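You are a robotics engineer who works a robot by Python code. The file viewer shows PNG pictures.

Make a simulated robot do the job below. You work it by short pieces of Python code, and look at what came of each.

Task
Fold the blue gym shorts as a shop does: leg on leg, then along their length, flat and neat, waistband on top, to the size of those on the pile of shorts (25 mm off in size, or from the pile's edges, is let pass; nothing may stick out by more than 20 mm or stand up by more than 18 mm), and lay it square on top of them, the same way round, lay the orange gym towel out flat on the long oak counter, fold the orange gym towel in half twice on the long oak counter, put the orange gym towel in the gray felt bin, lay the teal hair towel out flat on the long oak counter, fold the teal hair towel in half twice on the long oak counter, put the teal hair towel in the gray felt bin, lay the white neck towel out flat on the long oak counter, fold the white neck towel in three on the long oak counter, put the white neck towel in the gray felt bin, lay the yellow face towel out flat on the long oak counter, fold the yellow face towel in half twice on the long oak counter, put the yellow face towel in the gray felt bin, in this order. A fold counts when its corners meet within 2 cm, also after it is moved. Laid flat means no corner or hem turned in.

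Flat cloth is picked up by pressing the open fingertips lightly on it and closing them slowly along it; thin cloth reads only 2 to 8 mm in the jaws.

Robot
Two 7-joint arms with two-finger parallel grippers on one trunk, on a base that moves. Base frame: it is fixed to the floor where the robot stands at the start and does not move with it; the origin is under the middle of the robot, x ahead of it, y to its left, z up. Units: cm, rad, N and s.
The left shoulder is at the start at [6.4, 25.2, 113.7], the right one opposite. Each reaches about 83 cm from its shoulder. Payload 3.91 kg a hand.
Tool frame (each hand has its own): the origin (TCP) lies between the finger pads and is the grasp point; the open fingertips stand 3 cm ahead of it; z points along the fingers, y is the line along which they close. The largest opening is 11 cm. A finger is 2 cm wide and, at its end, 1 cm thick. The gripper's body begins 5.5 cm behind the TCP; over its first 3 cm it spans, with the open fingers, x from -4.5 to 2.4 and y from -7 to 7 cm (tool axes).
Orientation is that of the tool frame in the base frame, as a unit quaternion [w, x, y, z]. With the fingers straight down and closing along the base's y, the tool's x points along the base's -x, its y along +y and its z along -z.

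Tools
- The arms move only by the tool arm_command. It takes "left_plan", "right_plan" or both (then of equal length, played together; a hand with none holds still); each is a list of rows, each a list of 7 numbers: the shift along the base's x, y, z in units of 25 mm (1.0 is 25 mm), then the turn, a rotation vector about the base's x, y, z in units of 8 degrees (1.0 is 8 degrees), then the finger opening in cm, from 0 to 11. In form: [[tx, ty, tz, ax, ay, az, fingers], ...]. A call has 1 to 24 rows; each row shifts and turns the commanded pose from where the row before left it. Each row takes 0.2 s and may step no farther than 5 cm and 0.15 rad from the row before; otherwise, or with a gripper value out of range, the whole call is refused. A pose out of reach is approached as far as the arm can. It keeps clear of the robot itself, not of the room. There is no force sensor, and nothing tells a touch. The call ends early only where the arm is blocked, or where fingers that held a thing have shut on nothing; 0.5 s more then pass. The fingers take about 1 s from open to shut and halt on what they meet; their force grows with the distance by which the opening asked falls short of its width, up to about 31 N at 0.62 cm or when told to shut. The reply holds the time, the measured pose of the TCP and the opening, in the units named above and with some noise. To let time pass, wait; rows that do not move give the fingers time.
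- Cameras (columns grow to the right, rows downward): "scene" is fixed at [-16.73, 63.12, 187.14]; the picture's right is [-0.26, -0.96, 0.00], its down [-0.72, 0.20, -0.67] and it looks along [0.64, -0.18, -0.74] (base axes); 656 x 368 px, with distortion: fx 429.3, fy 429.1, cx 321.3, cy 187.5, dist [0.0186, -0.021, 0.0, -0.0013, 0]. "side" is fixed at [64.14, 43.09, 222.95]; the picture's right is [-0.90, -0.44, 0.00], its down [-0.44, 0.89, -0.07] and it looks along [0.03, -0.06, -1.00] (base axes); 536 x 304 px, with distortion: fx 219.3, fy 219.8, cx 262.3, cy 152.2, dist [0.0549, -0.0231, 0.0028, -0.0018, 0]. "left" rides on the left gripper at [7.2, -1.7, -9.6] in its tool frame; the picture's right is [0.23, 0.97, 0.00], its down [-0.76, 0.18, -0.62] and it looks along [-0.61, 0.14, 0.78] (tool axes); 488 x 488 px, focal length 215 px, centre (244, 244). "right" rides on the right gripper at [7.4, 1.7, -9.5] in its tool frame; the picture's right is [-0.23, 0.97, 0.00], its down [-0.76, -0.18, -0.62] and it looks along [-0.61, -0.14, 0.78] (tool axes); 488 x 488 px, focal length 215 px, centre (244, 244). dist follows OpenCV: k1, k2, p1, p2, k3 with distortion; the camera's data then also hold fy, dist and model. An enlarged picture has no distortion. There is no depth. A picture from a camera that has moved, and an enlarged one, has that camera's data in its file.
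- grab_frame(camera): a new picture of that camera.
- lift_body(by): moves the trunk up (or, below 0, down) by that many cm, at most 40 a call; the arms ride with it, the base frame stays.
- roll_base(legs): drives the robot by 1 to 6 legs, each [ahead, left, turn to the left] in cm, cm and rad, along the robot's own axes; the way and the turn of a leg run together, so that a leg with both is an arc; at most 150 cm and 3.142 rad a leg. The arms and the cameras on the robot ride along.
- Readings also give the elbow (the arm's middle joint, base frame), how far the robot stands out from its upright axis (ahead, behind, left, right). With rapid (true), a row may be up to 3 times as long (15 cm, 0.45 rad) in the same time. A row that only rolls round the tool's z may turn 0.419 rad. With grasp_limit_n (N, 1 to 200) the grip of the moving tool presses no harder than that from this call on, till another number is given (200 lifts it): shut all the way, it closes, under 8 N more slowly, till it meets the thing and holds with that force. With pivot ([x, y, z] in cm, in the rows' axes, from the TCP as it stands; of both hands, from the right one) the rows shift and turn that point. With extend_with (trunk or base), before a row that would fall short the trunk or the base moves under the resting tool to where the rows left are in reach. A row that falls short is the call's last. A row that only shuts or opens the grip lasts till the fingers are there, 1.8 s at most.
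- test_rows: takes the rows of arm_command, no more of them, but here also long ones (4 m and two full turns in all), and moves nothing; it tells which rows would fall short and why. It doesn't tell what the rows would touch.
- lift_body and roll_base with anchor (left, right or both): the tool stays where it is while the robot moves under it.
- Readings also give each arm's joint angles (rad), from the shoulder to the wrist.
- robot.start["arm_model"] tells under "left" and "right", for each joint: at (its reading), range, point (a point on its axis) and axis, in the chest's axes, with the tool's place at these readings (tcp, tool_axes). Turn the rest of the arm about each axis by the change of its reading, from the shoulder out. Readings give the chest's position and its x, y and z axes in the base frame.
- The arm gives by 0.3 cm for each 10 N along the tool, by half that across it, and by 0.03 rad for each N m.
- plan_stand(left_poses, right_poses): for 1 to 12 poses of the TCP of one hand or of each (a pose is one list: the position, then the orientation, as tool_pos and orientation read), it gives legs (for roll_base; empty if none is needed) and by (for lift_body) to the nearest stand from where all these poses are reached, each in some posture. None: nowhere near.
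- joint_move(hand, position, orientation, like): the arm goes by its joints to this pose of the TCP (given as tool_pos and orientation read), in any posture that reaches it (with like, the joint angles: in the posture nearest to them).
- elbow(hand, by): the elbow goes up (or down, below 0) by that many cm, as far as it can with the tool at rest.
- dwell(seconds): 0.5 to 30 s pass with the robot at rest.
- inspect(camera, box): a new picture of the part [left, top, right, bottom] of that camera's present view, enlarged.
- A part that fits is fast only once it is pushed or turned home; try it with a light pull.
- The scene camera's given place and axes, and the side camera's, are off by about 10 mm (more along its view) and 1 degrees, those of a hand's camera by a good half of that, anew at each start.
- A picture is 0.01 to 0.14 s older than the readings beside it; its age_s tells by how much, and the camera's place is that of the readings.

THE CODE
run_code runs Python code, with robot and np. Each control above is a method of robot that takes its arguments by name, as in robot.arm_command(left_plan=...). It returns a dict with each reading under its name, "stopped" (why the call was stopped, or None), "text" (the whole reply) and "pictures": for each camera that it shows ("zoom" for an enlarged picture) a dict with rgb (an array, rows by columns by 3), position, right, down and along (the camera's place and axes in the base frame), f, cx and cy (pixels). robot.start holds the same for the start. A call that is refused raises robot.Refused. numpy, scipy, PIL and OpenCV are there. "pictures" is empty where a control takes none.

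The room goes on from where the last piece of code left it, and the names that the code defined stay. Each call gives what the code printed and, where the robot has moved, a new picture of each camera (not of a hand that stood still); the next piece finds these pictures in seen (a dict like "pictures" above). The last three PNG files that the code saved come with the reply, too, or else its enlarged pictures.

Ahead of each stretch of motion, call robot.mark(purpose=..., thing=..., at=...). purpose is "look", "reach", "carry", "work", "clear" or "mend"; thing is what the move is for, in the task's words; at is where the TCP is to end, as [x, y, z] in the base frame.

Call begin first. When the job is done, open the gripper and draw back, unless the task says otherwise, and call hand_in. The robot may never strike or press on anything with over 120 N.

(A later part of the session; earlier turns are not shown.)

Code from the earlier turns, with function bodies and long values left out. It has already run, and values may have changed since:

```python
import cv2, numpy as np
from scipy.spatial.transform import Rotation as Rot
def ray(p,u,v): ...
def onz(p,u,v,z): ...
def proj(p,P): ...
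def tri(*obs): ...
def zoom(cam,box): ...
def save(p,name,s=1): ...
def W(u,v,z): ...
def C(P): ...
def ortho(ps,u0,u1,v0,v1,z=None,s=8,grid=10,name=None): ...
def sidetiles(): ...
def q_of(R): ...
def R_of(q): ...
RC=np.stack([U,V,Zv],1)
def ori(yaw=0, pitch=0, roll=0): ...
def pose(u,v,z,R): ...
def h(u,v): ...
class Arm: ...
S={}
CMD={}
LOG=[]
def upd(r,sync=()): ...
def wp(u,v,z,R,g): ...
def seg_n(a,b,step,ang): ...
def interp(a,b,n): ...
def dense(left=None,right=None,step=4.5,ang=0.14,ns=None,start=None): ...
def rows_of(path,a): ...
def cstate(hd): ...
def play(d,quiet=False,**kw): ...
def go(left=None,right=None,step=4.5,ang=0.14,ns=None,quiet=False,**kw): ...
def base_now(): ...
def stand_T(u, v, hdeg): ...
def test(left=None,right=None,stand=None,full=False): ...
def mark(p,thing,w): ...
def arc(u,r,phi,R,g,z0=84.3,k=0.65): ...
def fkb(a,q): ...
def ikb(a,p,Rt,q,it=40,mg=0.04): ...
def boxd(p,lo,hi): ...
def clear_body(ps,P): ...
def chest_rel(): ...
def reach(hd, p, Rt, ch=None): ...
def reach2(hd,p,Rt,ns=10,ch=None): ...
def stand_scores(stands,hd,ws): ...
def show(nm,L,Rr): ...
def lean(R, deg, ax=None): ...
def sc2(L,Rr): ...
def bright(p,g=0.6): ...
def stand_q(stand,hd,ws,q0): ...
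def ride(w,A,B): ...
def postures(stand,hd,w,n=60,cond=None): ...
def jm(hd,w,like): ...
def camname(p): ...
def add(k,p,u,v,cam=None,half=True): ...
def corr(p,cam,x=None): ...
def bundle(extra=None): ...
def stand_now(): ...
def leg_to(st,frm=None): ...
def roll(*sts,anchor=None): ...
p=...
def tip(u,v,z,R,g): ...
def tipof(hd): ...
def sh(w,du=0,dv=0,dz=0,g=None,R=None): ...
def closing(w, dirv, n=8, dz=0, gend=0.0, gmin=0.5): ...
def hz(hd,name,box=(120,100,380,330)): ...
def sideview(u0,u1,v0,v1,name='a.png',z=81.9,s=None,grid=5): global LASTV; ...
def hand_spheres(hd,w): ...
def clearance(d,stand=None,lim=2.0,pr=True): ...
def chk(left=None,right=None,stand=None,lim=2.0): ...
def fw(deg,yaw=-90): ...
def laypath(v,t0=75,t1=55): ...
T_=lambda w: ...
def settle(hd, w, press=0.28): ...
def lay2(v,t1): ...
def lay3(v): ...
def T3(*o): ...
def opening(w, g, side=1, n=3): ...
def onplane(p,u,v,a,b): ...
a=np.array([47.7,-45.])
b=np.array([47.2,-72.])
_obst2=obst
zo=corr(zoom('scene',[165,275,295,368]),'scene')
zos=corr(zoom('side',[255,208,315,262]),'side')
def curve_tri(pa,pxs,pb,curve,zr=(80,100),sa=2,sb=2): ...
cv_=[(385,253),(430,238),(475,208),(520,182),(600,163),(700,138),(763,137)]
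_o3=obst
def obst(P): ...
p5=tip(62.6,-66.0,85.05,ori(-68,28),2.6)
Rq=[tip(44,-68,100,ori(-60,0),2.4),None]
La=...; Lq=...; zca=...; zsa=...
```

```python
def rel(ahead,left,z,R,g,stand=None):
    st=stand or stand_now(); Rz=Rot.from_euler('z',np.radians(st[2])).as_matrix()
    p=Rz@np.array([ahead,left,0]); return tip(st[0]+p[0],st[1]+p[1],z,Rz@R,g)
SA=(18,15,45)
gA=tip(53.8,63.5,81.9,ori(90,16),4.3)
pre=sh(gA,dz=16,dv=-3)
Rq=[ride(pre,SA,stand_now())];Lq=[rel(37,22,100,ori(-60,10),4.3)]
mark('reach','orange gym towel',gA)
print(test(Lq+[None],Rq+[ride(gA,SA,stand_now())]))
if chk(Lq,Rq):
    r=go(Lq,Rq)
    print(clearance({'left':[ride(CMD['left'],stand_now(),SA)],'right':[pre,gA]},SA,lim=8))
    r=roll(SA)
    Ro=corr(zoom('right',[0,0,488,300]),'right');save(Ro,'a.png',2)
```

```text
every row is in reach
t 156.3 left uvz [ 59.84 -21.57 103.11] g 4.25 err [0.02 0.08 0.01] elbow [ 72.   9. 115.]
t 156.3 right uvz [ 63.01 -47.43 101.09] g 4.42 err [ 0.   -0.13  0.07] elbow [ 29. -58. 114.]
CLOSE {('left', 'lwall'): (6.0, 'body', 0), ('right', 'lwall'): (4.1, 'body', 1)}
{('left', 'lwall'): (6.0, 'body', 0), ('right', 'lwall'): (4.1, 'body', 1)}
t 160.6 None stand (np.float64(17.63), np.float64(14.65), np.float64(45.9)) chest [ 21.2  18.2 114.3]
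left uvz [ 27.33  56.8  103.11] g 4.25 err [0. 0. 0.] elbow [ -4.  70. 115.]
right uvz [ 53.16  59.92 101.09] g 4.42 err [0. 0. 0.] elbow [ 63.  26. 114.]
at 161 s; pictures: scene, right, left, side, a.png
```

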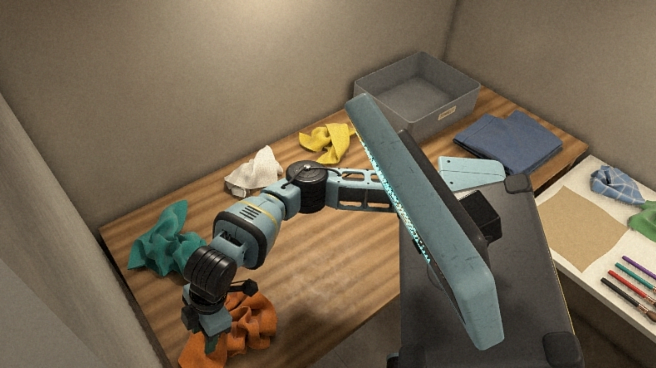

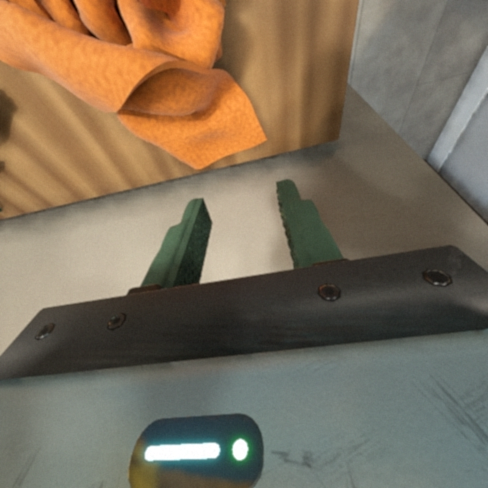

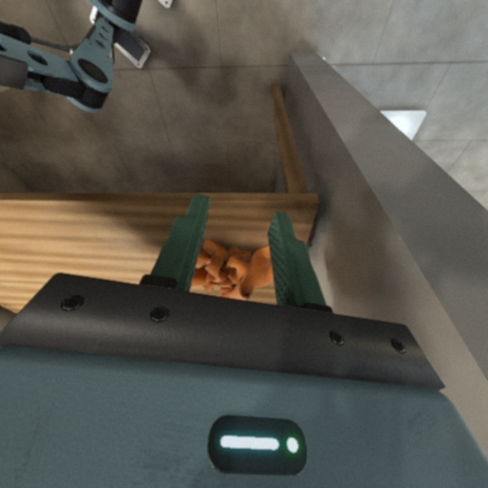

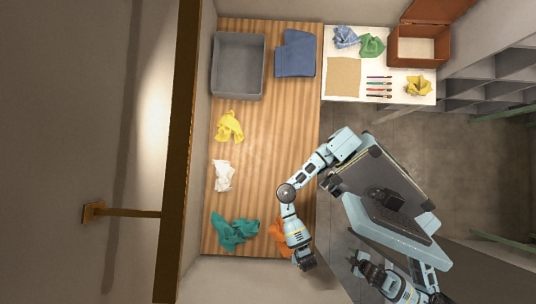

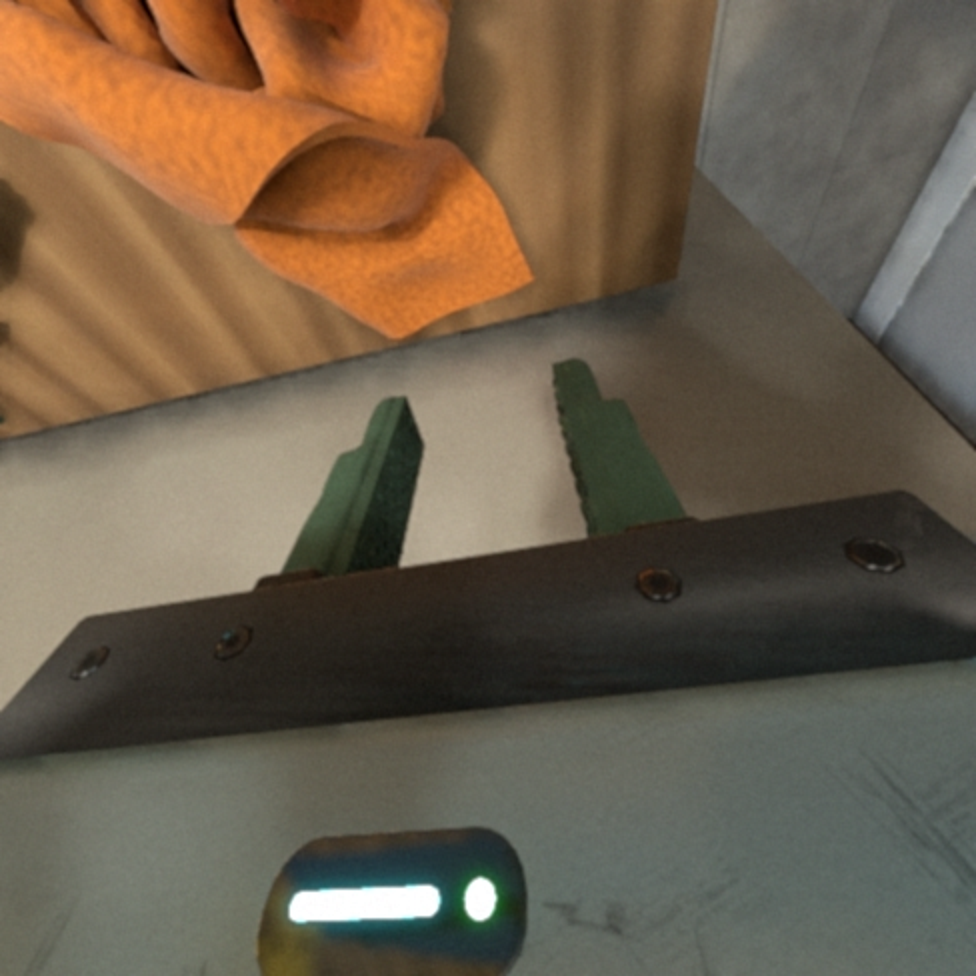

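```python
print('A',T3((Ro,533,282),(zos,702,535)),'bend',T3((Ro,400,338),(zos,520,553)))
save(bright(zoom('right',[170,80,290,190]),.8),'a.png',1.5)
```

```text
A (array([50.07, 65.57, 82.17]), [0.17, 0.17]) bend (array([59.56, 67.19, 82.  ]), [0.05, 0.05])
at 161 s; pictures: a.png
```

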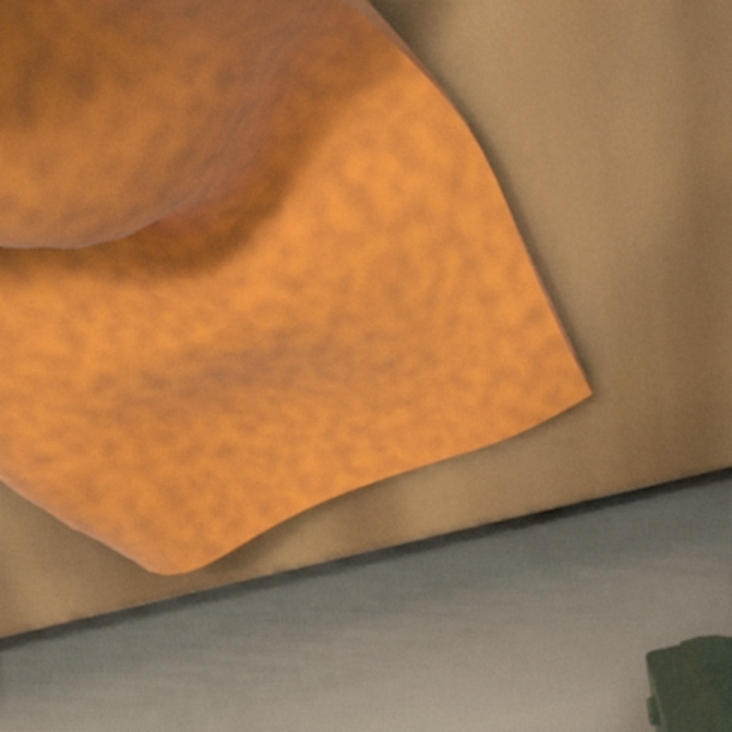

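```python
def pinch(ws,dirs=None,press=0.28,n=6):
    # ws: {hand: pose}; hands are already on the cloth
    dirs=dirs or {}
    w2={k:settle(k,w,press) for k,w in ws.items()}
    d={k:closing(w,dirs.get(k),n=n) for k,w in w2.items()}
    try: play(d,quiet=True)
    except RuntimeError:
        go(**{k:[p[-1]] for k,p in d.items()},quiet=True)
    for k in ws: print('t %.1f'%S['time'],cstate(k),'tip',tipof(k))
_play=play
def play(d,quiet=False,**kw):
    N=len(next(iter(d.values()))); nch=int(np.ceil(N/24)); sz=int(np.ceil(N/nch))
    for i in range(0,N,sz):
        args={k+'_plan':rows_of(p[i:i+sz],CMD[k]) for k,p in d.items()}
        r=robot.arm_command(**args,**kw); upd(r)
        for k,p in d.items(): CMD[k]=list(p[i:i+sz][-1])
        LOG.append(r['text'])
        if r['stopped'] or 'short' in r['text']:
            print('STOPPED',r['stopped'],[l for l in r['text'].split('\n') if 'short' in l]); upd(r,tuple(d))
            for k in d: print(cstate(k))
            raise RuntimeError('stopped')
    if not quiet:
        for k in d: print('t %.1f'%S['time'],cstate(k))
    return r
gA=tip(53.3,64.1,81.6,ori(90,16),4.0)
Rq=[sh(gA,dz=3),gA]
if chk(None,Rq):
    go(None,Rq,step=[3.5,1])
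    pinch({'right':gA})
    Rq=[sh(CMD['right'],dz=6,dv=-1.5),tip(55,50,108,ori(80,20),0)]
    mark('carry','orange gym towel',Rq[-1])
    if chk(None,Rq): go(None,Rq,step=[2,3])
```

```text
t 162.9 right uvz [53.14 63.3  85.15] g 3.95 err [-0.16  0.03  0.43] elbow [ 60.  28. 106.]
t 165.3 right uvz [53.15 63.33 85.17] g 0.41 err [-0.15  0.06  0.3 ] elbow [ 60.  28. 106.] tip [53.16 64.17 82.05]
t 168.2 right uvz [ 54.67  48.99 111.1 ] g 0.40 err [-0.15  0.   -0.01] elbow [ 69.  18. 118.]
at 168 s; pictures: scene, right, side
```

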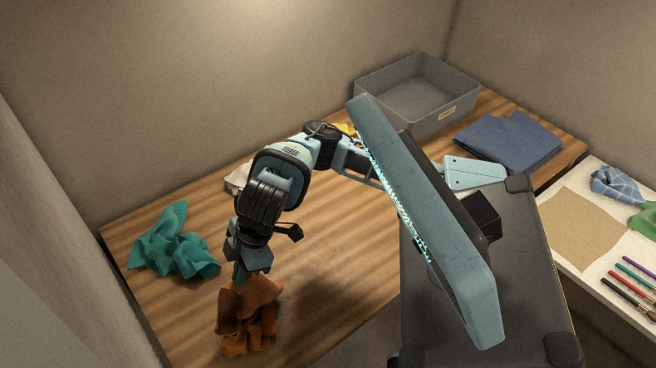

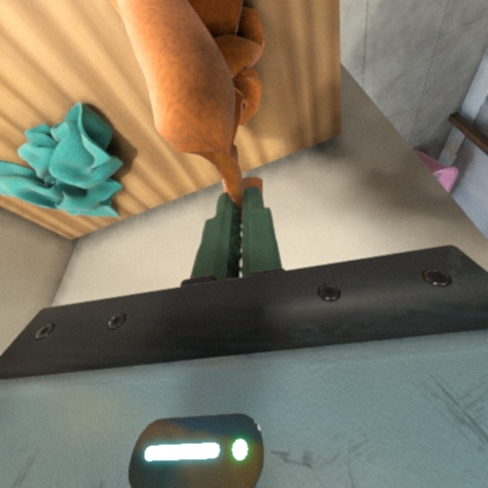

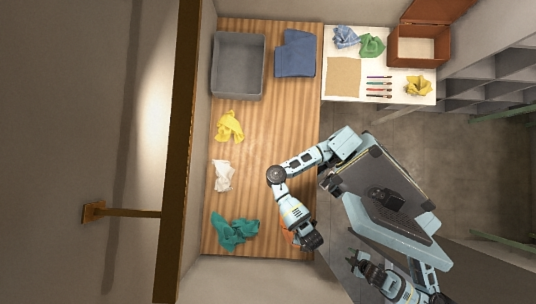

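```python
import inspect as _i
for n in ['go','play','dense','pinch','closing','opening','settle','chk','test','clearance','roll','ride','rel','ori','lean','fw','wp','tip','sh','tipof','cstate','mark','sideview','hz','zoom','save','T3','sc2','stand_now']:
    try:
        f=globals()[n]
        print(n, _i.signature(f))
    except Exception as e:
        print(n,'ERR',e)
print(cstate())
print(stand_now())
print({k:(v if not isinstance(v,dict) else '...') for k,v in S.items() if k not in('pictures','text')})
p=robot.grab_frame(camera='scene')['pictures']['scene']; save(p,'a.png',2)
p=robot.grab_frame(camera='side')['pictures']['side']; save(p,'b.png',2)
```

```text
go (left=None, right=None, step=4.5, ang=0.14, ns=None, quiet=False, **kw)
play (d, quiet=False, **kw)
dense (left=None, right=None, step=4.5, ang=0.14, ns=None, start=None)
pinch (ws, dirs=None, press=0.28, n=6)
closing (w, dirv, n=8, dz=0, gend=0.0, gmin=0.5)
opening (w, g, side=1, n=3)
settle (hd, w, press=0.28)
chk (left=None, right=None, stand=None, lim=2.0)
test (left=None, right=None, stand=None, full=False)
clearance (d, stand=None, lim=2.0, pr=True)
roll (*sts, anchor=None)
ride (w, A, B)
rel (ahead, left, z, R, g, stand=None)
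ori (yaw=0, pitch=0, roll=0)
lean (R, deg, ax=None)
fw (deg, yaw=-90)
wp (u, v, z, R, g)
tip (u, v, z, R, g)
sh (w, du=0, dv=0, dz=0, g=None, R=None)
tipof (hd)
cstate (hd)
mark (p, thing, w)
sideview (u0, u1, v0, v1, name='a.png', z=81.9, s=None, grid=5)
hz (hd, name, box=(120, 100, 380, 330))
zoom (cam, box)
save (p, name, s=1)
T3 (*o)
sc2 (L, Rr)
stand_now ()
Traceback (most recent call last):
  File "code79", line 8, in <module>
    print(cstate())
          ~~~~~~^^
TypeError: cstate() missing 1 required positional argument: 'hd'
at 168 s; pictures: none, as the robot has not moved
```

```python
print(cstate('left'),cstate('right'))
print(stand_now())
print({k:v for k,v in S.items() if k not in('pictures','text')})
p=robot.grab_frame(camera='scene')['pictures']['scene']; save(p,'a.png',2)
p=robot.grab_frame(camera='side')['pictures']['side']; save(p,'b.png',2)
```

```text
left uvz [ 27.23  56.88 103.06] g 4.25 err [-0.1   0.09 -0.05] elbow [ -4.  70. 115.] right uvz [ 54.67  48.99 111.1 ] g 0.40 err [-0.15  0.   -0.01] elbow [ 69.  18. 118.]
(np.float64(17.61), np.float64(14.66), np.float64(45.9))
{'stopped': None, 'time': 168.2, 'left_tool_pos': [3.06, 62.99, 103.06], 'left_orientation': [0.086, -0.073, 0.994, 0.006], 'left_gripper_width': 4.25, 'left_joint angles': [2.079, 1.1, -1.295, 2.372, 1.766, -1.604, 0.244], 'left_elbow': [-30.29, 62.72, 114.99], 'right_tool_pos': [31.41, 66.35, 111.1], 'right_orientation': [-0.107, 0.771, -0.614, -0.133], 'right_gripper_width': 0.4, 'right_joint angles': [2.152, 0.36, -1.234, 1.756, 1.494, -1.681, 0.785], 'right_elbow': [56.6, 43.68, 118.1], 'trunk travel left (down, up)': [-39.8, 11.6], 'robot x, y, heading': [10.55, 20.34, 1.199], 'stands out': [54.0, 29.0, 60.0, 41.0], 'chest position': [12.43, 24.99, 114.4], 'chest axes':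 [[0.3268, 0.8293, -0.4532], [-0.9304, 0.3666, -0.0001], [0.166, 0.4217, 0.8914]], 'arm_model': {'left': {'at': [0.78383, 2.02528, -0.11589, 1.97606, 2.05722, -1.60204, 0.32062], 'range': [[-1.15192, 2.96706], [-0.40143, 2.56563], [-2.56563, 2.56563], [0.03491, 2.51327], [-2.86234, 2.86234], [-2.00713, 2.00713], [-3.00197, 3.00197]], 'point': [[2.0, 18.2, 0.0], [2.0, 25.2, 0.0], [-1.09, 34.17, 3.1], [-5.98, 55.25, 12.23], [2.3, 54.77, 18.3], [19.77, 48.34, 27.78], [22.23, 48.34, 22.87]], 'axis': [[0.0, -1.0, 0.0], [0.7083, 0.0, 0.7059], [0.3099, -0.8985, -0.3109], [0.5481, 0.4361, -0.7138], [-0.8362, 0.3075, -0.4542], [-0.2752, -0.9515, -0.1376], [-0.4481, 0.0003, 0.894]], 'slides': [False, False, False, False, False, False, False], 'tcp': [28.28, 48.34, 10.8], 'tool_axes': [[-0.8939, -0.0078, -0.4481], [-0.0069, 1.0, -0.0038], [0.4481, -0.0003, -0.894]]}, 'right': {'at': [2.61503, 0.07348, -1.34792, 1.76959, -0.95103, 1.69262, -1.34687], 'range': [[-1.15192, 2.96706], [-0.40143, 2.56563], [-2.56563, 2.56563], [0.03491, 2.51327], [-2.86234, 2.86234], [-2.00713, 2.00713], [-3.00197, 3.00197]], 'point': [[2.0, -18.2, 0.0], [2.0, -25.2, 0.0], [7.0, -25.93, 8.61], [18.21, -24.72, 29.21], [17.13, -14.85, 31.84], [11.88, 5.37, 31.83], [14.37, 5.33, 26.92]], 'axis': [[0.0, -1.0, 0.0], [0.8645, 0.0, -0.5026], [0.5012, -0.0734, 0.8622], [-0.8513, -0.2204, 0.4761], [-0.2511, 0.968, -0.0008], [-0.8695, -0.2259, -0.4392], [0.4527, -0.0088, -0.8916]], 'slides': [False, False, False, False, False, False, False], 'tcp': [20.49, 5.21, 14.88], 'tool_axes': [[-0.8917, -0.0039, -0.4527], [0.0005, 1.0, -0.0096], [0.4527, -0.0088, -0.8916]]}}, "left joints allow a turn about the tool's z of": [3.142, -2.793], "right joints allow a turn about the tool's z of": [2.269, -3.665], 'left hand out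 of reach, approached as far as the arm can': 'row 3 (row 3: the arm would meet the other arm; short by 0.5 cm and 0.0 rad)', 'cut short': 'leg 1', 'stopped in row 6 (left hand)': 'the held thing left the tool; the commanded pose is now the measured one', 'stopped in leg 1': "the robot was blocked (the scanner: something stands in the base's way); the commanded pose is now the measured one"}
at 170 s; pictures: a.png, b.png
```

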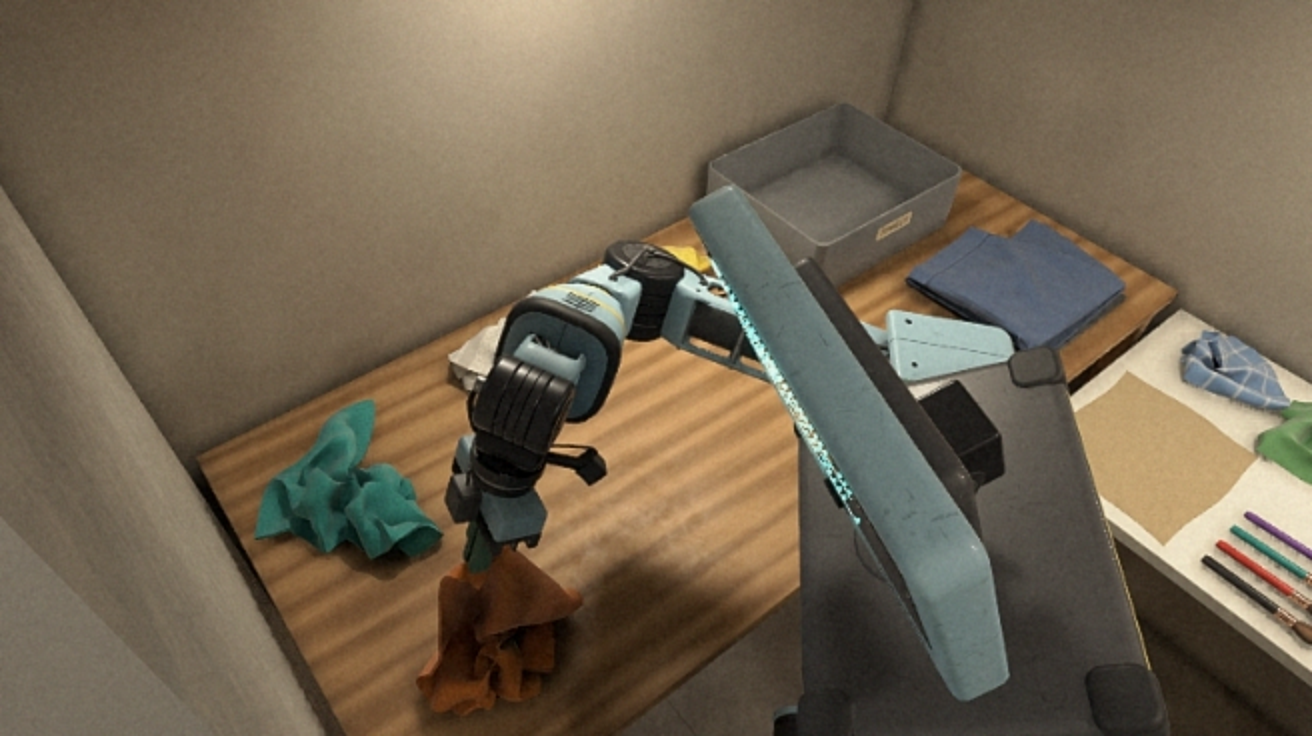

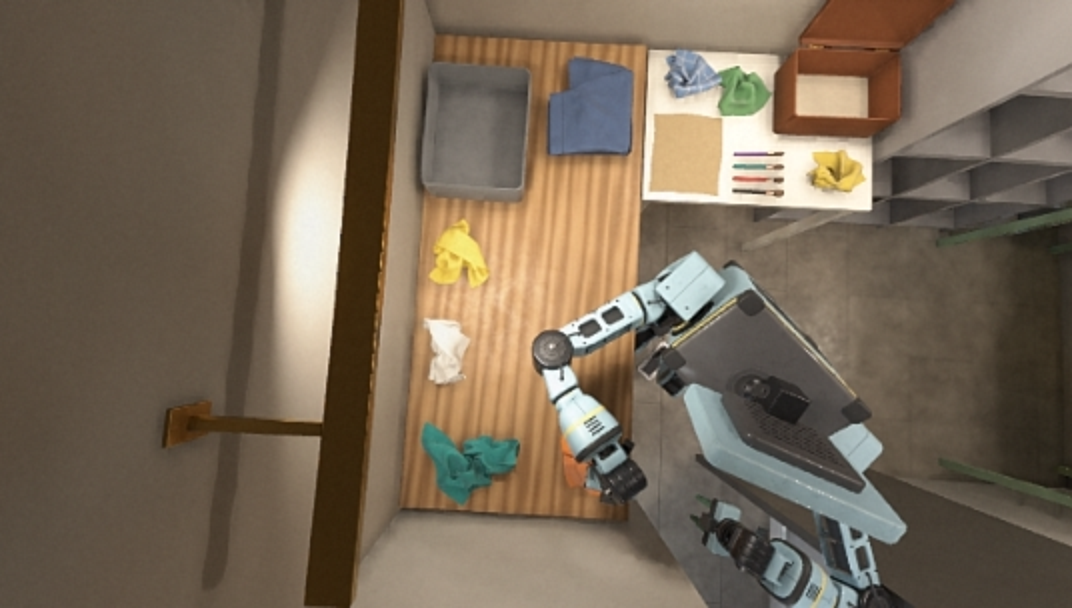

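```python
z=zoom('scene',[180,240,340,368]); save(bright(z,1.3) if False else z,'a.png',1)
print(z['rgb'].shape)
import inspect as _i
p=robot.grab_frame(camera='left')['pictures']['left']; save(p,'b.png',2)
p=robot.grab_frame(camera='right')['pictures']['right']; save(p,'c.png',2)
```

```text
(373, 656, 3)
at 170 s; pictures: a.png, b.png, c.png
```

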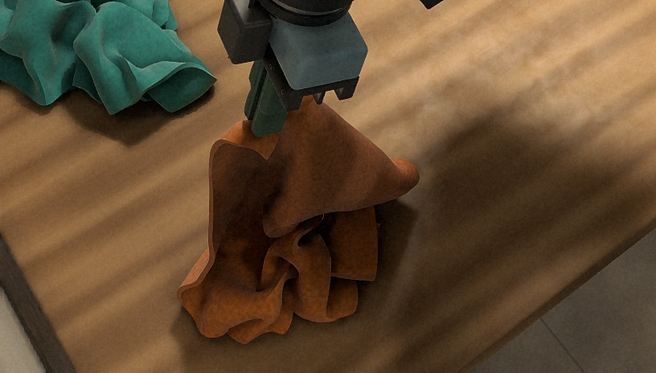

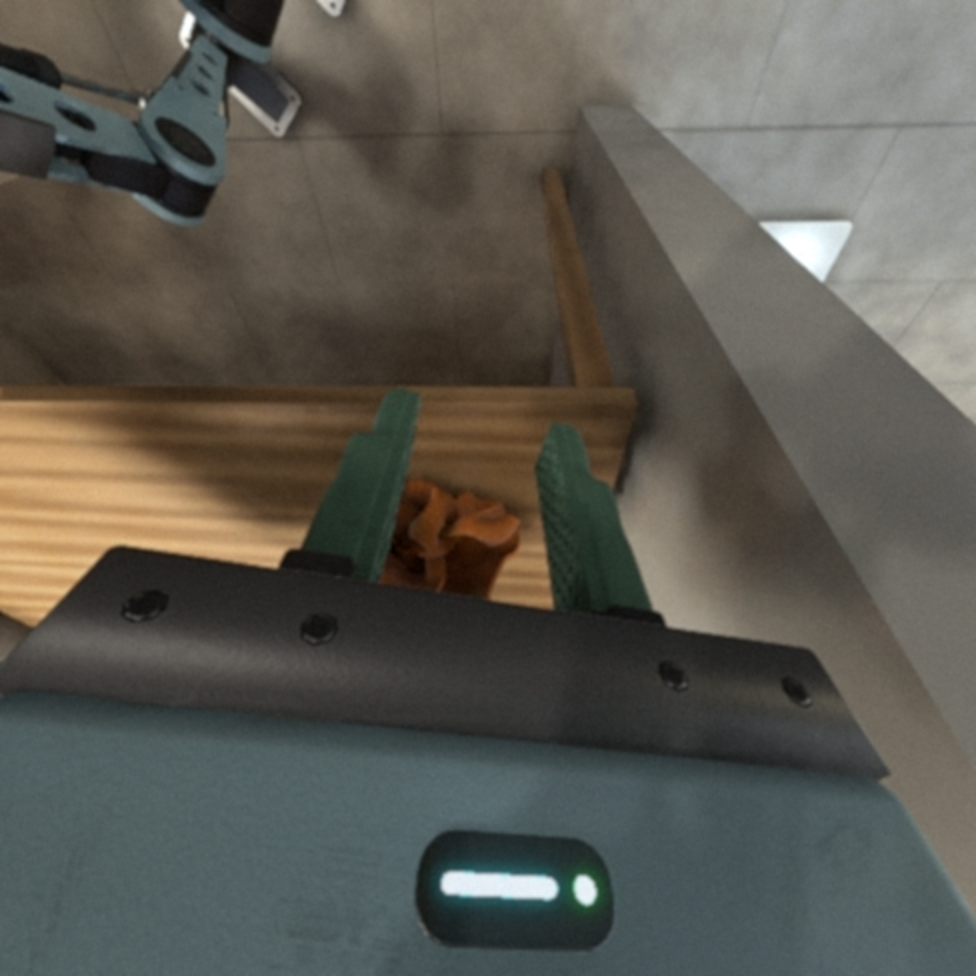

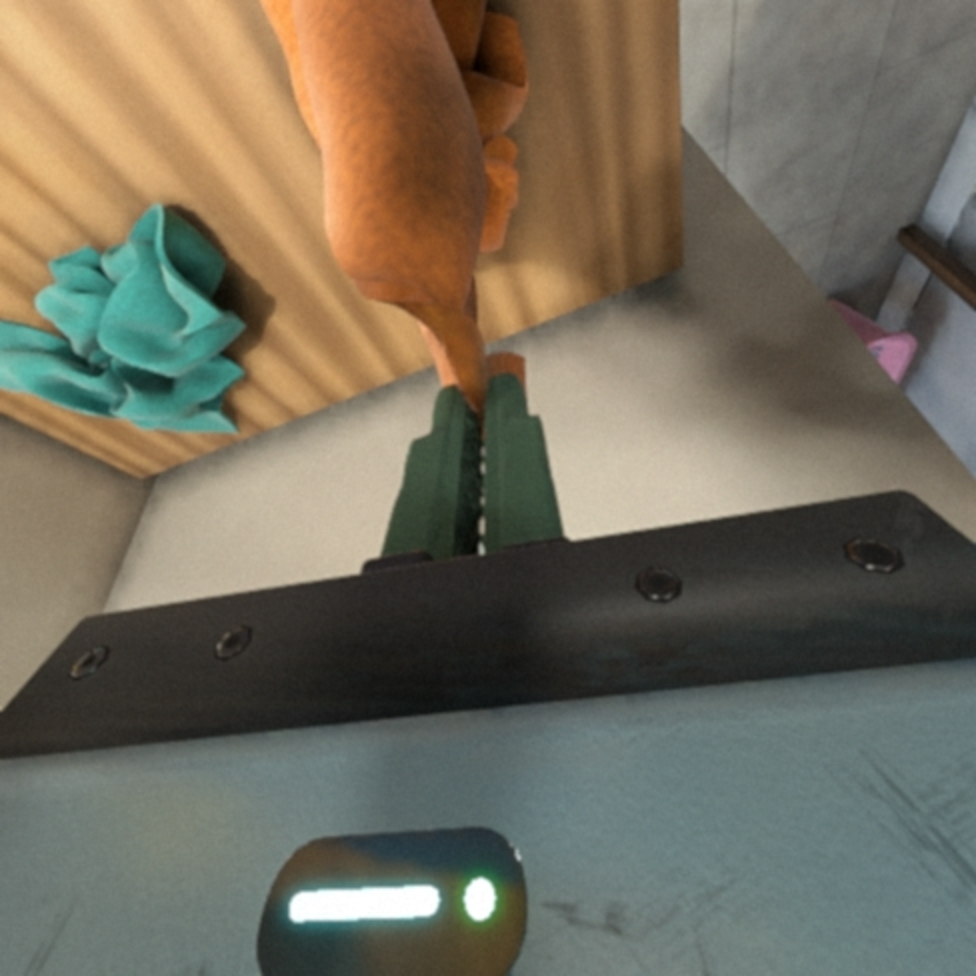

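```python
g=CMD['right'][2]
R1=[tip(56,46,124,ori(70,40),g),tip(57,42,138,ori(60,60),g)]
ok=chk(None,R1); print(ok)
if ok:
    mark('carry','orange gym towel',R1[-1]); go(None,R1)
    z=zoom('scene',[100,130,400,368]); save(z,'a.png',1)
```

```text
True
t 172.4 right uvz [ 55.51  39.68 140.32] g 0.38 err [-0.19 -0.07  0.08] elbow [ 67.  10. 132.]
at 172 s; pictures: scene, right, side, a.png
```

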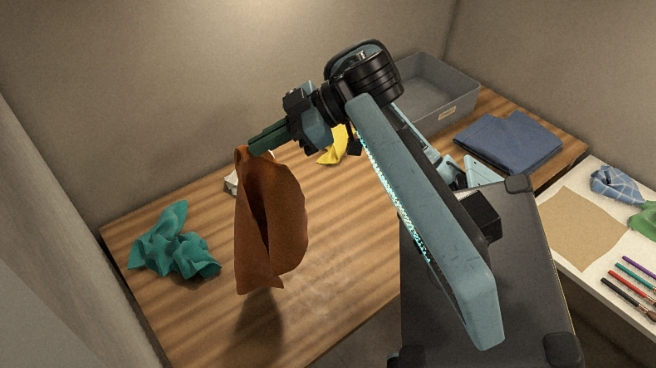

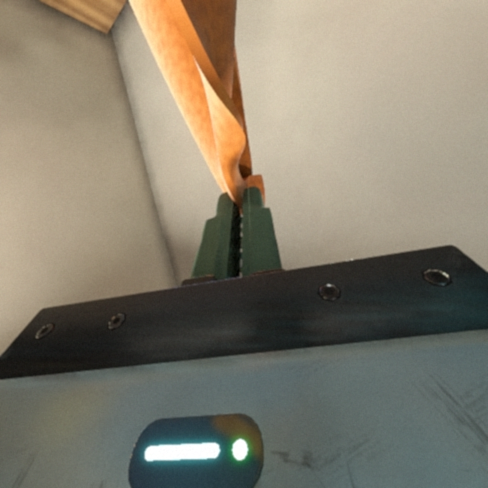

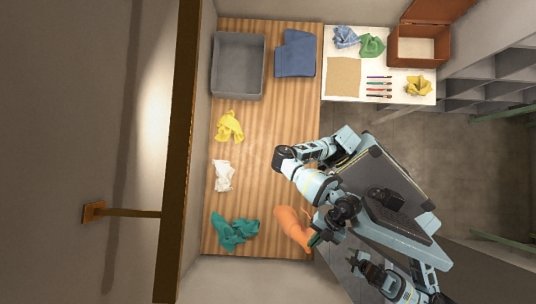

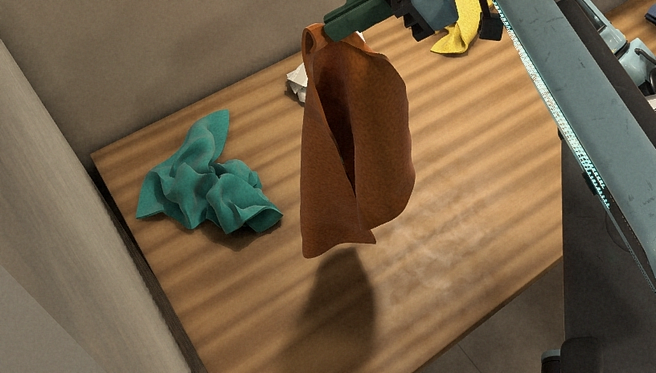

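```python
z1=zoom('scene',[200,135,350,305]); print(z1['rgb'].shape)
from PIL import Image
def bs(p,name,s=2,g=1.0,crop=None):
    a=np.clip(255*(p['rgb']/255.)**(1/g),0,255).astype(np.uint8)
    im=Image.fromarray(a)
    if crop: im=im.crop(crop)
    im=im.resize((int(im.width*s),int(im.height*s)),Image.LANCZOS); im.save(name)
bs(z1,'a.png',2,1.5)
z2=zoom('side',[255,190,345,270]); bs(z2,'b.png',2,1.0)
pl=robot.grab_frame(camera='left')['pictures']['left']; bs(pl,'c.png',1,1.2)
```

```text
(373, 656, 3)
at 176 s; pictures: a.png, b.png, c.png
```

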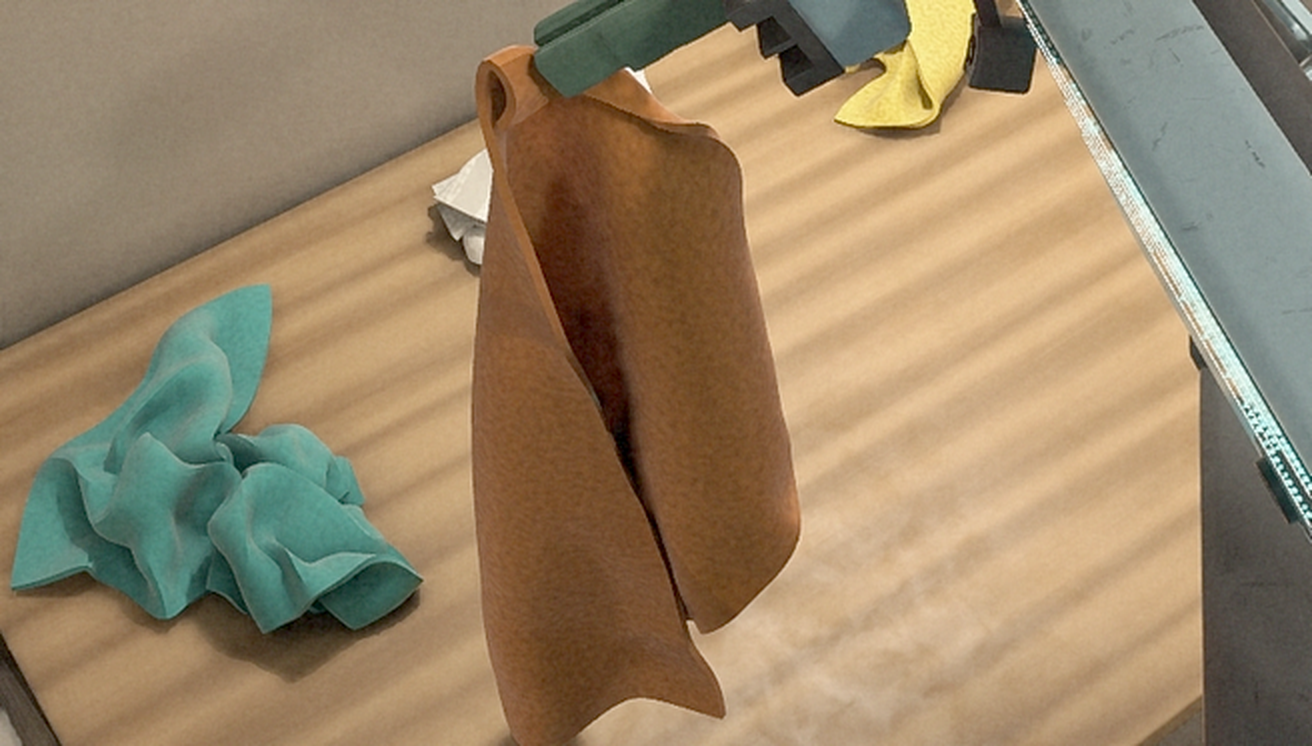

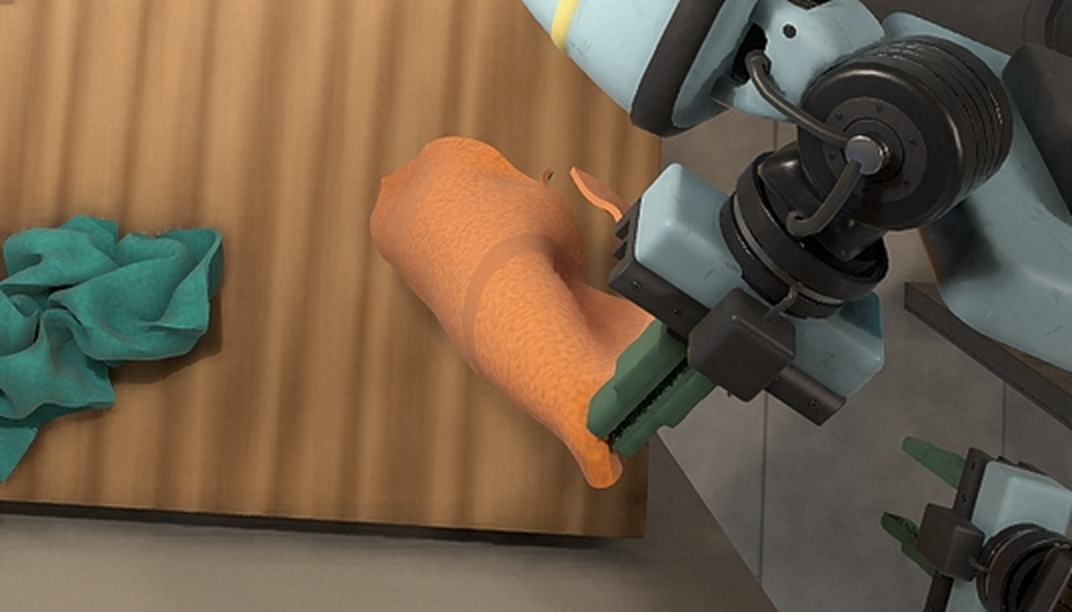

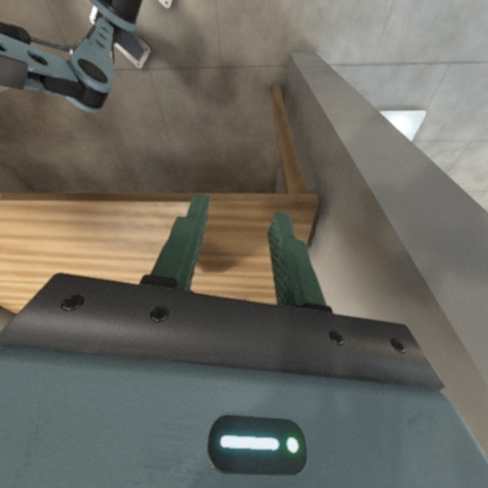

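```python
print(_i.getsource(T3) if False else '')
za=zoom('scene',[225,135,325,195]); bs(za,'a.png',2,1.6)
zb=zoom('scene',[220,240,330,305]); bs(zb,'b.png',2,1.6)
pr=robot.grab_frame(camera='right')['pictures']['right']
zc=zoom('right',[110,0,340,230]); bs(zc,'c.png',2,1.0)
try:
    print(T3((z1,722,715),(z2,572,168)))
    print(T3((z1,700,632),(z2,548,172)))
    print(T3((z1,700,632),(z2,572,168)))
    print(T3((z1,722,715),(z2,548,172)))
except Exception as e: print(e)
```

```text
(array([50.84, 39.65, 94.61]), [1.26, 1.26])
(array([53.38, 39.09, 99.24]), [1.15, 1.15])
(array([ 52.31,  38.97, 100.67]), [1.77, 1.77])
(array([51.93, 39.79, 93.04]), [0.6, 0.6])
at 179 s; pictures: a.png, b.png, c.png
```

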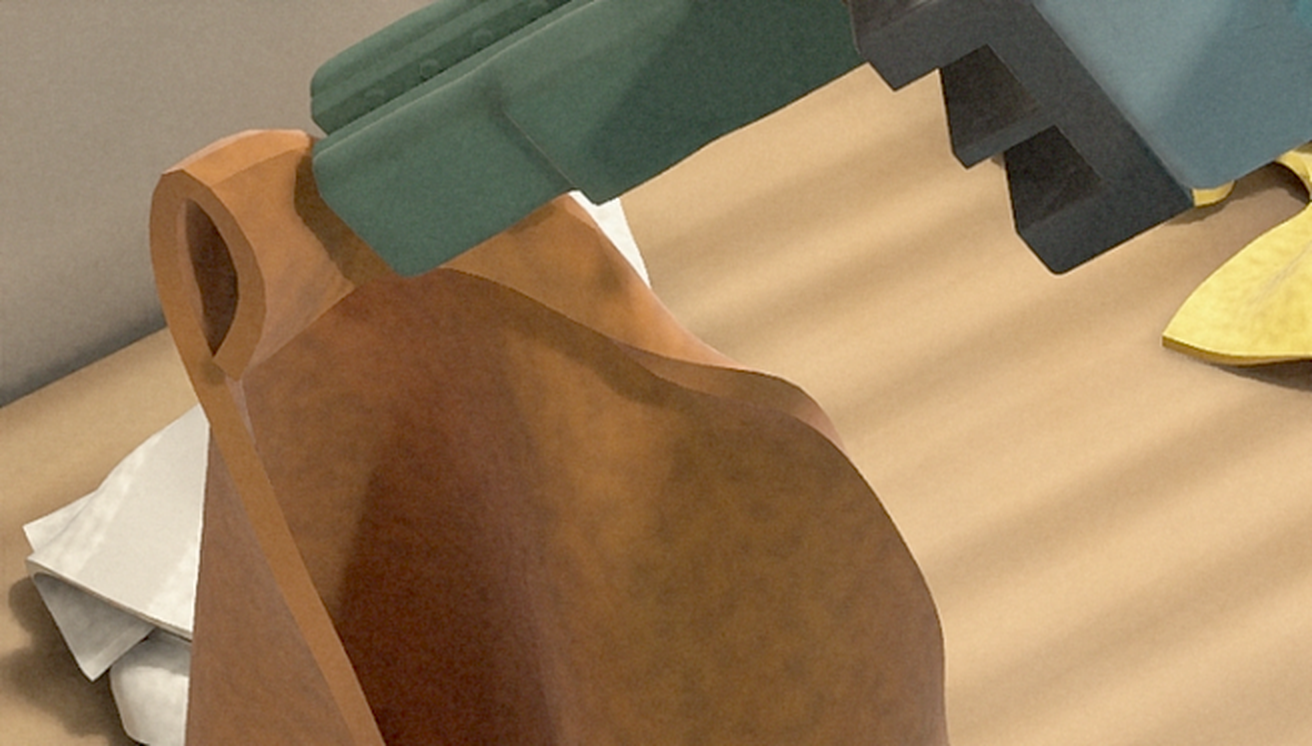

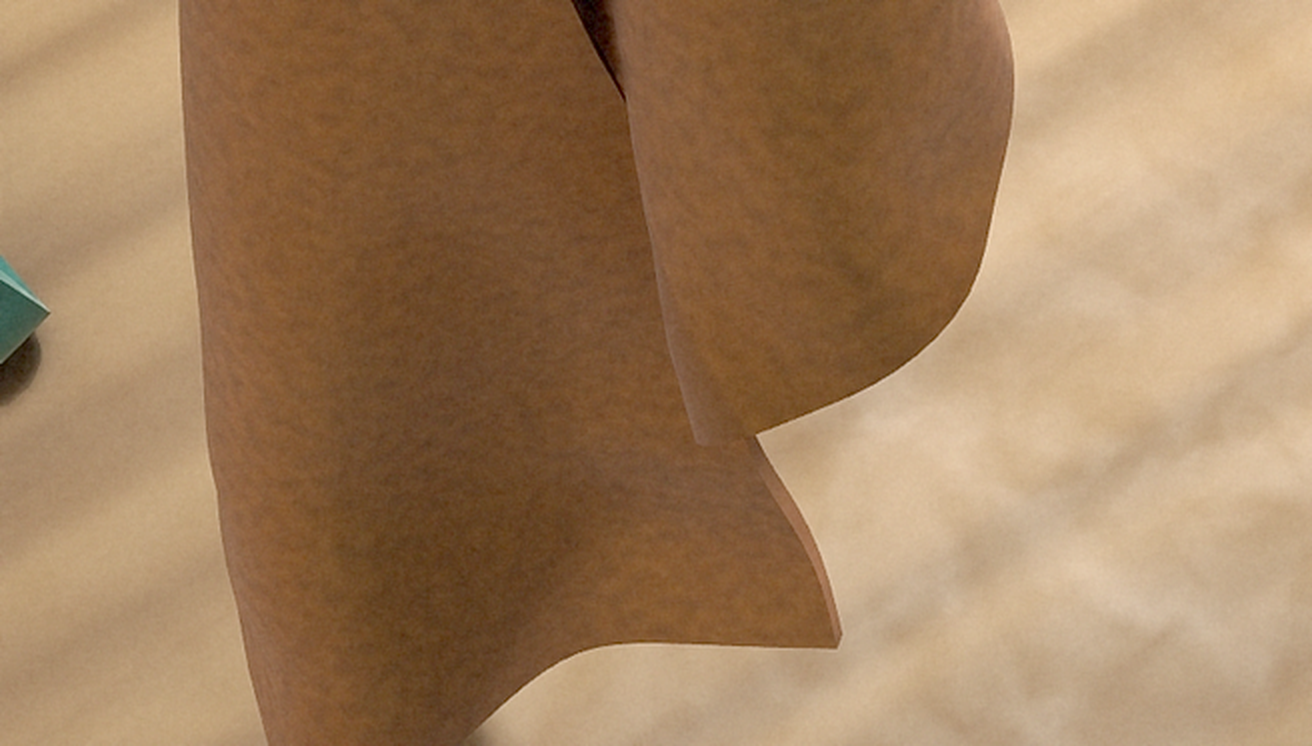

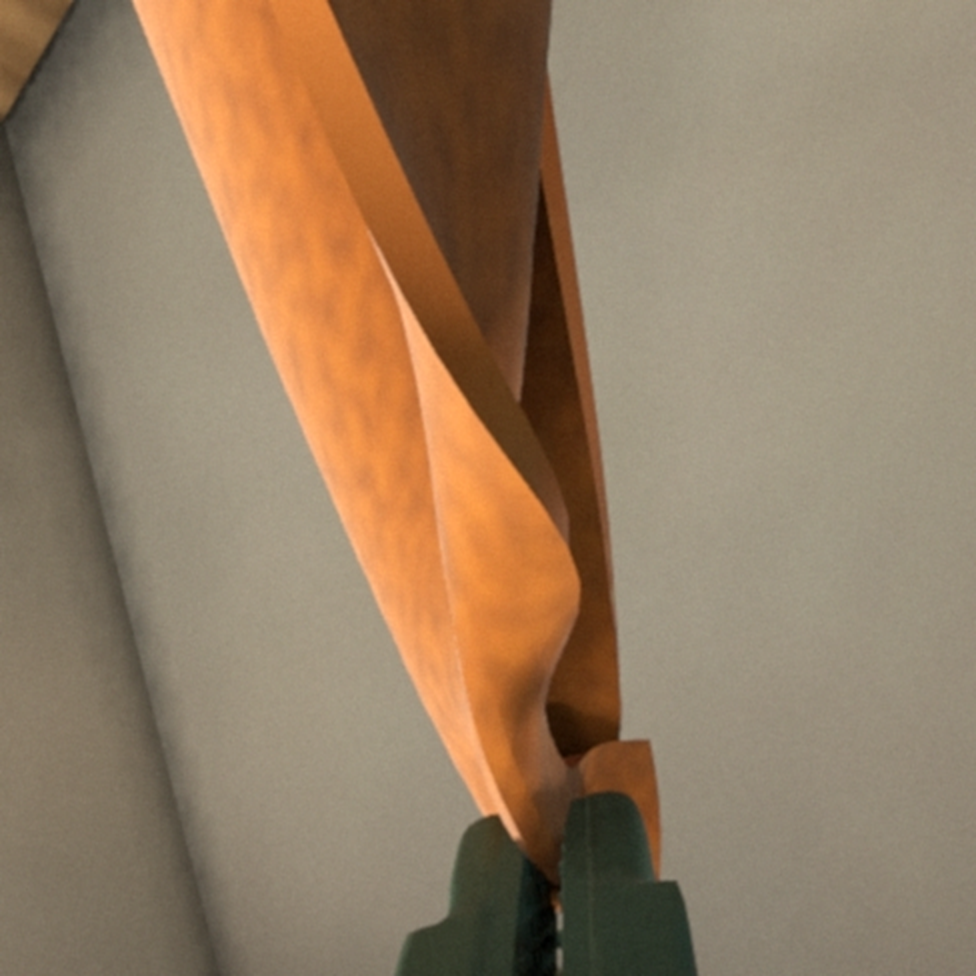

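```python
stands=[(u,v,hd) for u in (0,4,8,12,16) for v in (4,10,16) for hd in (-10,0,10)]
gL=0.3
Lp=[tip(78,32,114,fw(30),gL),tip(64,32,98,fw(45),gL),tip(51,32,82.3,fw(55),gL),tip(65,32,82,ori(-90,0),6)]
Rp=[tip(78,-12,114,ori(180,-20),gL),tip(64,-12,98,ori(180,-10),gL),tip(53,-12,82.3,ori(180,0),gL),tip(65,-12,82,ori(90,0),6)]
s=sc2(Lp,Rp)
for i in np.argsort(-s)[:10]: print(stands[i],round(float(s[i]),2))
```

```text
(8, 16, 0) 9.08
(8, 4, 10) 8.54
(8, 10, 10) 7.0
(4, 16, 0) 6.89
(12, 16, 10) 6.8
(4, 10, 0) 5.24
(8, 16, 10) 4.98
(4, 4, 10) 4.51
(4, 10, 10) 3.28
(4, 4, 0) -50.0
at 179 s; pictures: none, as the robot has not moved
```

```python
def tab(sts,L,R):
    for st in sts:
        a=[round(float(stand_scores([st],'left',[w])[0]),0) for w in L]
        b=[round(float(stand_scores([st],'right',[w])[0]),0) for w in R]
        print(st,'L',a,'R',b)
tab([(6,10,0),(8,10,0),(10,10,0),(12,10,0),(8,14,0)],Lp,Rp)
st=(8,10,0)
for psi in (0,-15,-30):
  for (a,l,z) in ((55,-8,144),(58,-4,142),(52,0,144),(52,-8,140)):
    Rr=rel(a,l,z,ori(psi,60),.3,st)
    d=Rot.from_euler('z',psi,degrees=True).apply([-5.2,4.2,-43.4])
    Lg=rel(a+d[0]+2.5,l+d[1],z+d[2]+2,ori(psi-8,80),4,st)
    Lpre=sh(Lg,du=-8)
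    print(psi,(a,l,z),stand_scores([st],'right',[Rr]).round(0),stand_scores([st],'left',[Lg]).round(0),stand_scores([st],'left',[Lpre]).round(0))
```

```text
(6, 10, 0) L [11.0, 14.0, 12.0, 14.0] R [8.0, 15.0, 16.0, 13.0]
(8, 10, 0) L [12.0, 12.0, -51.0, 14.0] R [9.0, 15.0, 14.0, 14.0]
(10, 10, 0) L [12.0, 11.0, -53.0, 15.0] R [10.0, 15.0, 16.0, 15.0]
(12, 10, 0) L [13.0, 9.0, -54.0, 15.0] R [11.0, 15.0, 14.0, 15.0]
(8, 14, 0) L [10.0, 12.0, -50.0, 13.0] R [10.0, 16.0, 14.0, 15.0]
0 (55, -8, 144) [-6.] [9.] [1.]
0 (58, -4, 142) [-6.] [11.] [5.]
0 (52, 0, 144) [-6.] [6.] [-54.]
0 (52, -8, 140) [-6.] [8.] [-2.]
-15 (55, -8, 144) [-6.] [11.] [4.]
-15 (58, -4, 142) [-6.] [13.] [8.]
-15 (52, 0, 144) [-6.] [-50.] [-57.]
-15 (52, -8, 140) [-6.] [10.] [-50.]
-30 (55, -8, 144) [-50.] [14.] [8.]
-30 (58, -4, 142) [-6.] [12.] [12.]
-30 (52, 0, 144) [-52.] [13.] [-55.]
-30 (52, -8, 140) [-51.] [14.] [-51.]
at 179 s; pictures: none, as the robot has not moved
```

```python
st=(6,10,0)
for psi,(a,l,z),pt in ((-10,(58,-4,142),60),(-10,(58,-4,140),60),(-10,(60,-4,138),60),(0,(58,-4,142),60)):
    Rr=rel(a,l,z,ori(psi,pt),0,st)
    d=Rot.from_euler('z',psi,degrees=True).apply([-5.2,4.2,-43.4])
    Lg=rel(a+d[0]+2.5,l+d[1],z+d[2]+2,ori(psi-8,75),4,st)
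    Lpre=rel(a+d[0]-8,l+d[1]+3,z+d[2]+4,ori(psi-8,70),4,st)
    print(psi,a,l,z,test([Lpre,Lg],[Rr,Rr],st))
print(chk([ride(CMD['left'],stand_now(),st)],[ride(CMD['right'],stand_now(),st)],st))
```

```text
-10 58 -4 142 left hand would fall short: row 1, 2 (row 1: joint 4 at its end (1 is at the shoulder); short by 12.2 cm and 0.838 rad; another posture of the arm reaches the last pose;  | right hand would fall short: row 1, 2 (row 1: the arm would meet the robot's body; short by 12.9 cm and 0.401 rad; another posture of the arm reaches the last pose; with 
-10 58 -4 140 left hand would fall short: row 1, 2 (row 1: joint 4 at its end (1 is at the shoulder); short by 12.2 cm and 0.838 rad; another posture of the arm reaches the last pose;  | right hand would fall short: row 1, 2 (row 1: the arm would meet the robot's body; short by 12.5 cm and 0.401 rad; another posture of the arm reaches the last pose; with 
-10 60 -4 138 left hand would fall short: row 1, 2 (row 1: joint 4 at its end (1 is at the shoulder); short by 12.1 cm and 0.803 rad; another posture of the arm reaches the last pose;  | right hand would fall short: row 1, 2 (row 1: the arm would meet the robot's body; short by 14.0 cm and 0.401 rad; another posture of the arm reaches the last pose; with 
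0 58 -4 142 left hand would fall short: row 1, 2 (row 1: joint 4 at its end (1 is at the shoulder); short by 13.9 cm and 0.995 rad; another posture of the arm reaches the last pose;  | right hand would fall short: row 1, 2 (row 1: the arm would meet the robot's body; short by 12.5 cm and 0.244 rad; another posture of the arm reaches the last pose; with 
True
at 182 s; pictures: scene, side
```

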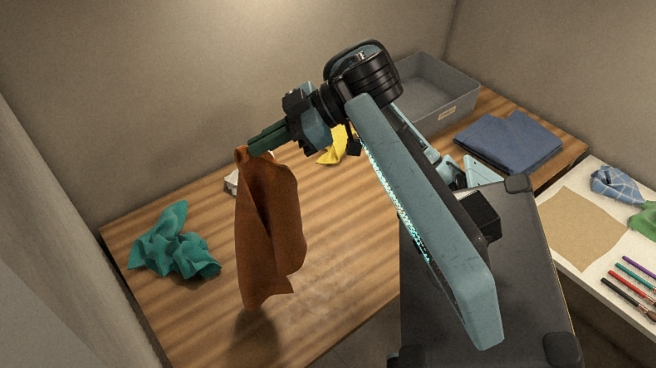

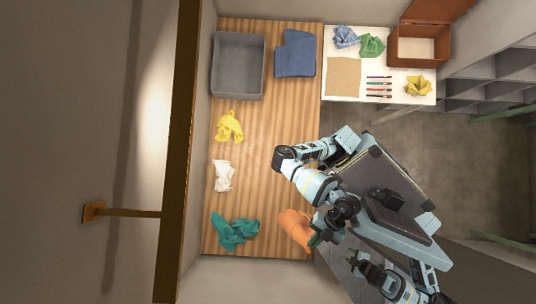

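```python
import time
ims=[]
for i in range(4):
    z=zoom('scene',[190,135,350,335]); a=np.clip(255*(z['rgb']/255.)**(1/1.5),0,255).astype(np.uint8); ims.append(a[:,170:490]); time.sleep(0.3)
Image.fromarray(np.hstack(ims)).save('a.png')
```

```text
at 185 s; pictures: a.png
```

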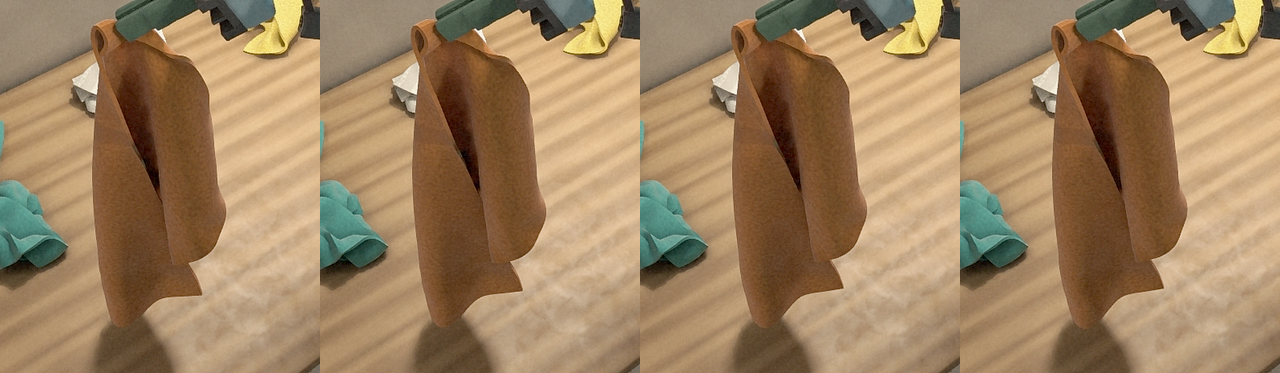

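```python
g=CMD['right'][2]
R1=[tip(60,37.5,131,ori(60,52),g),tip(66,28,119,ori(65,35),g),tip(71,19,109,ori(85,18),g)]
ok=chk(None,R1); print(ok)
if ok:
    mark('work','orange gym towel',R1[-1]); go(None,R1,step=3.0)
    z=zoom('scene',[170,170,400,350]); bs(z,'a.png',2,1.4)
    sideview(38,90,5,68,'b.png')
```

```text
True
t 188.7 right uvz [ 70.76  18.12 112.06] g 0.38 err [-0.16  0.05 -0.06] elbow [ 69. -15. 115.]
at 190 s; pictures: scene, right, side, a.png, b.png
```

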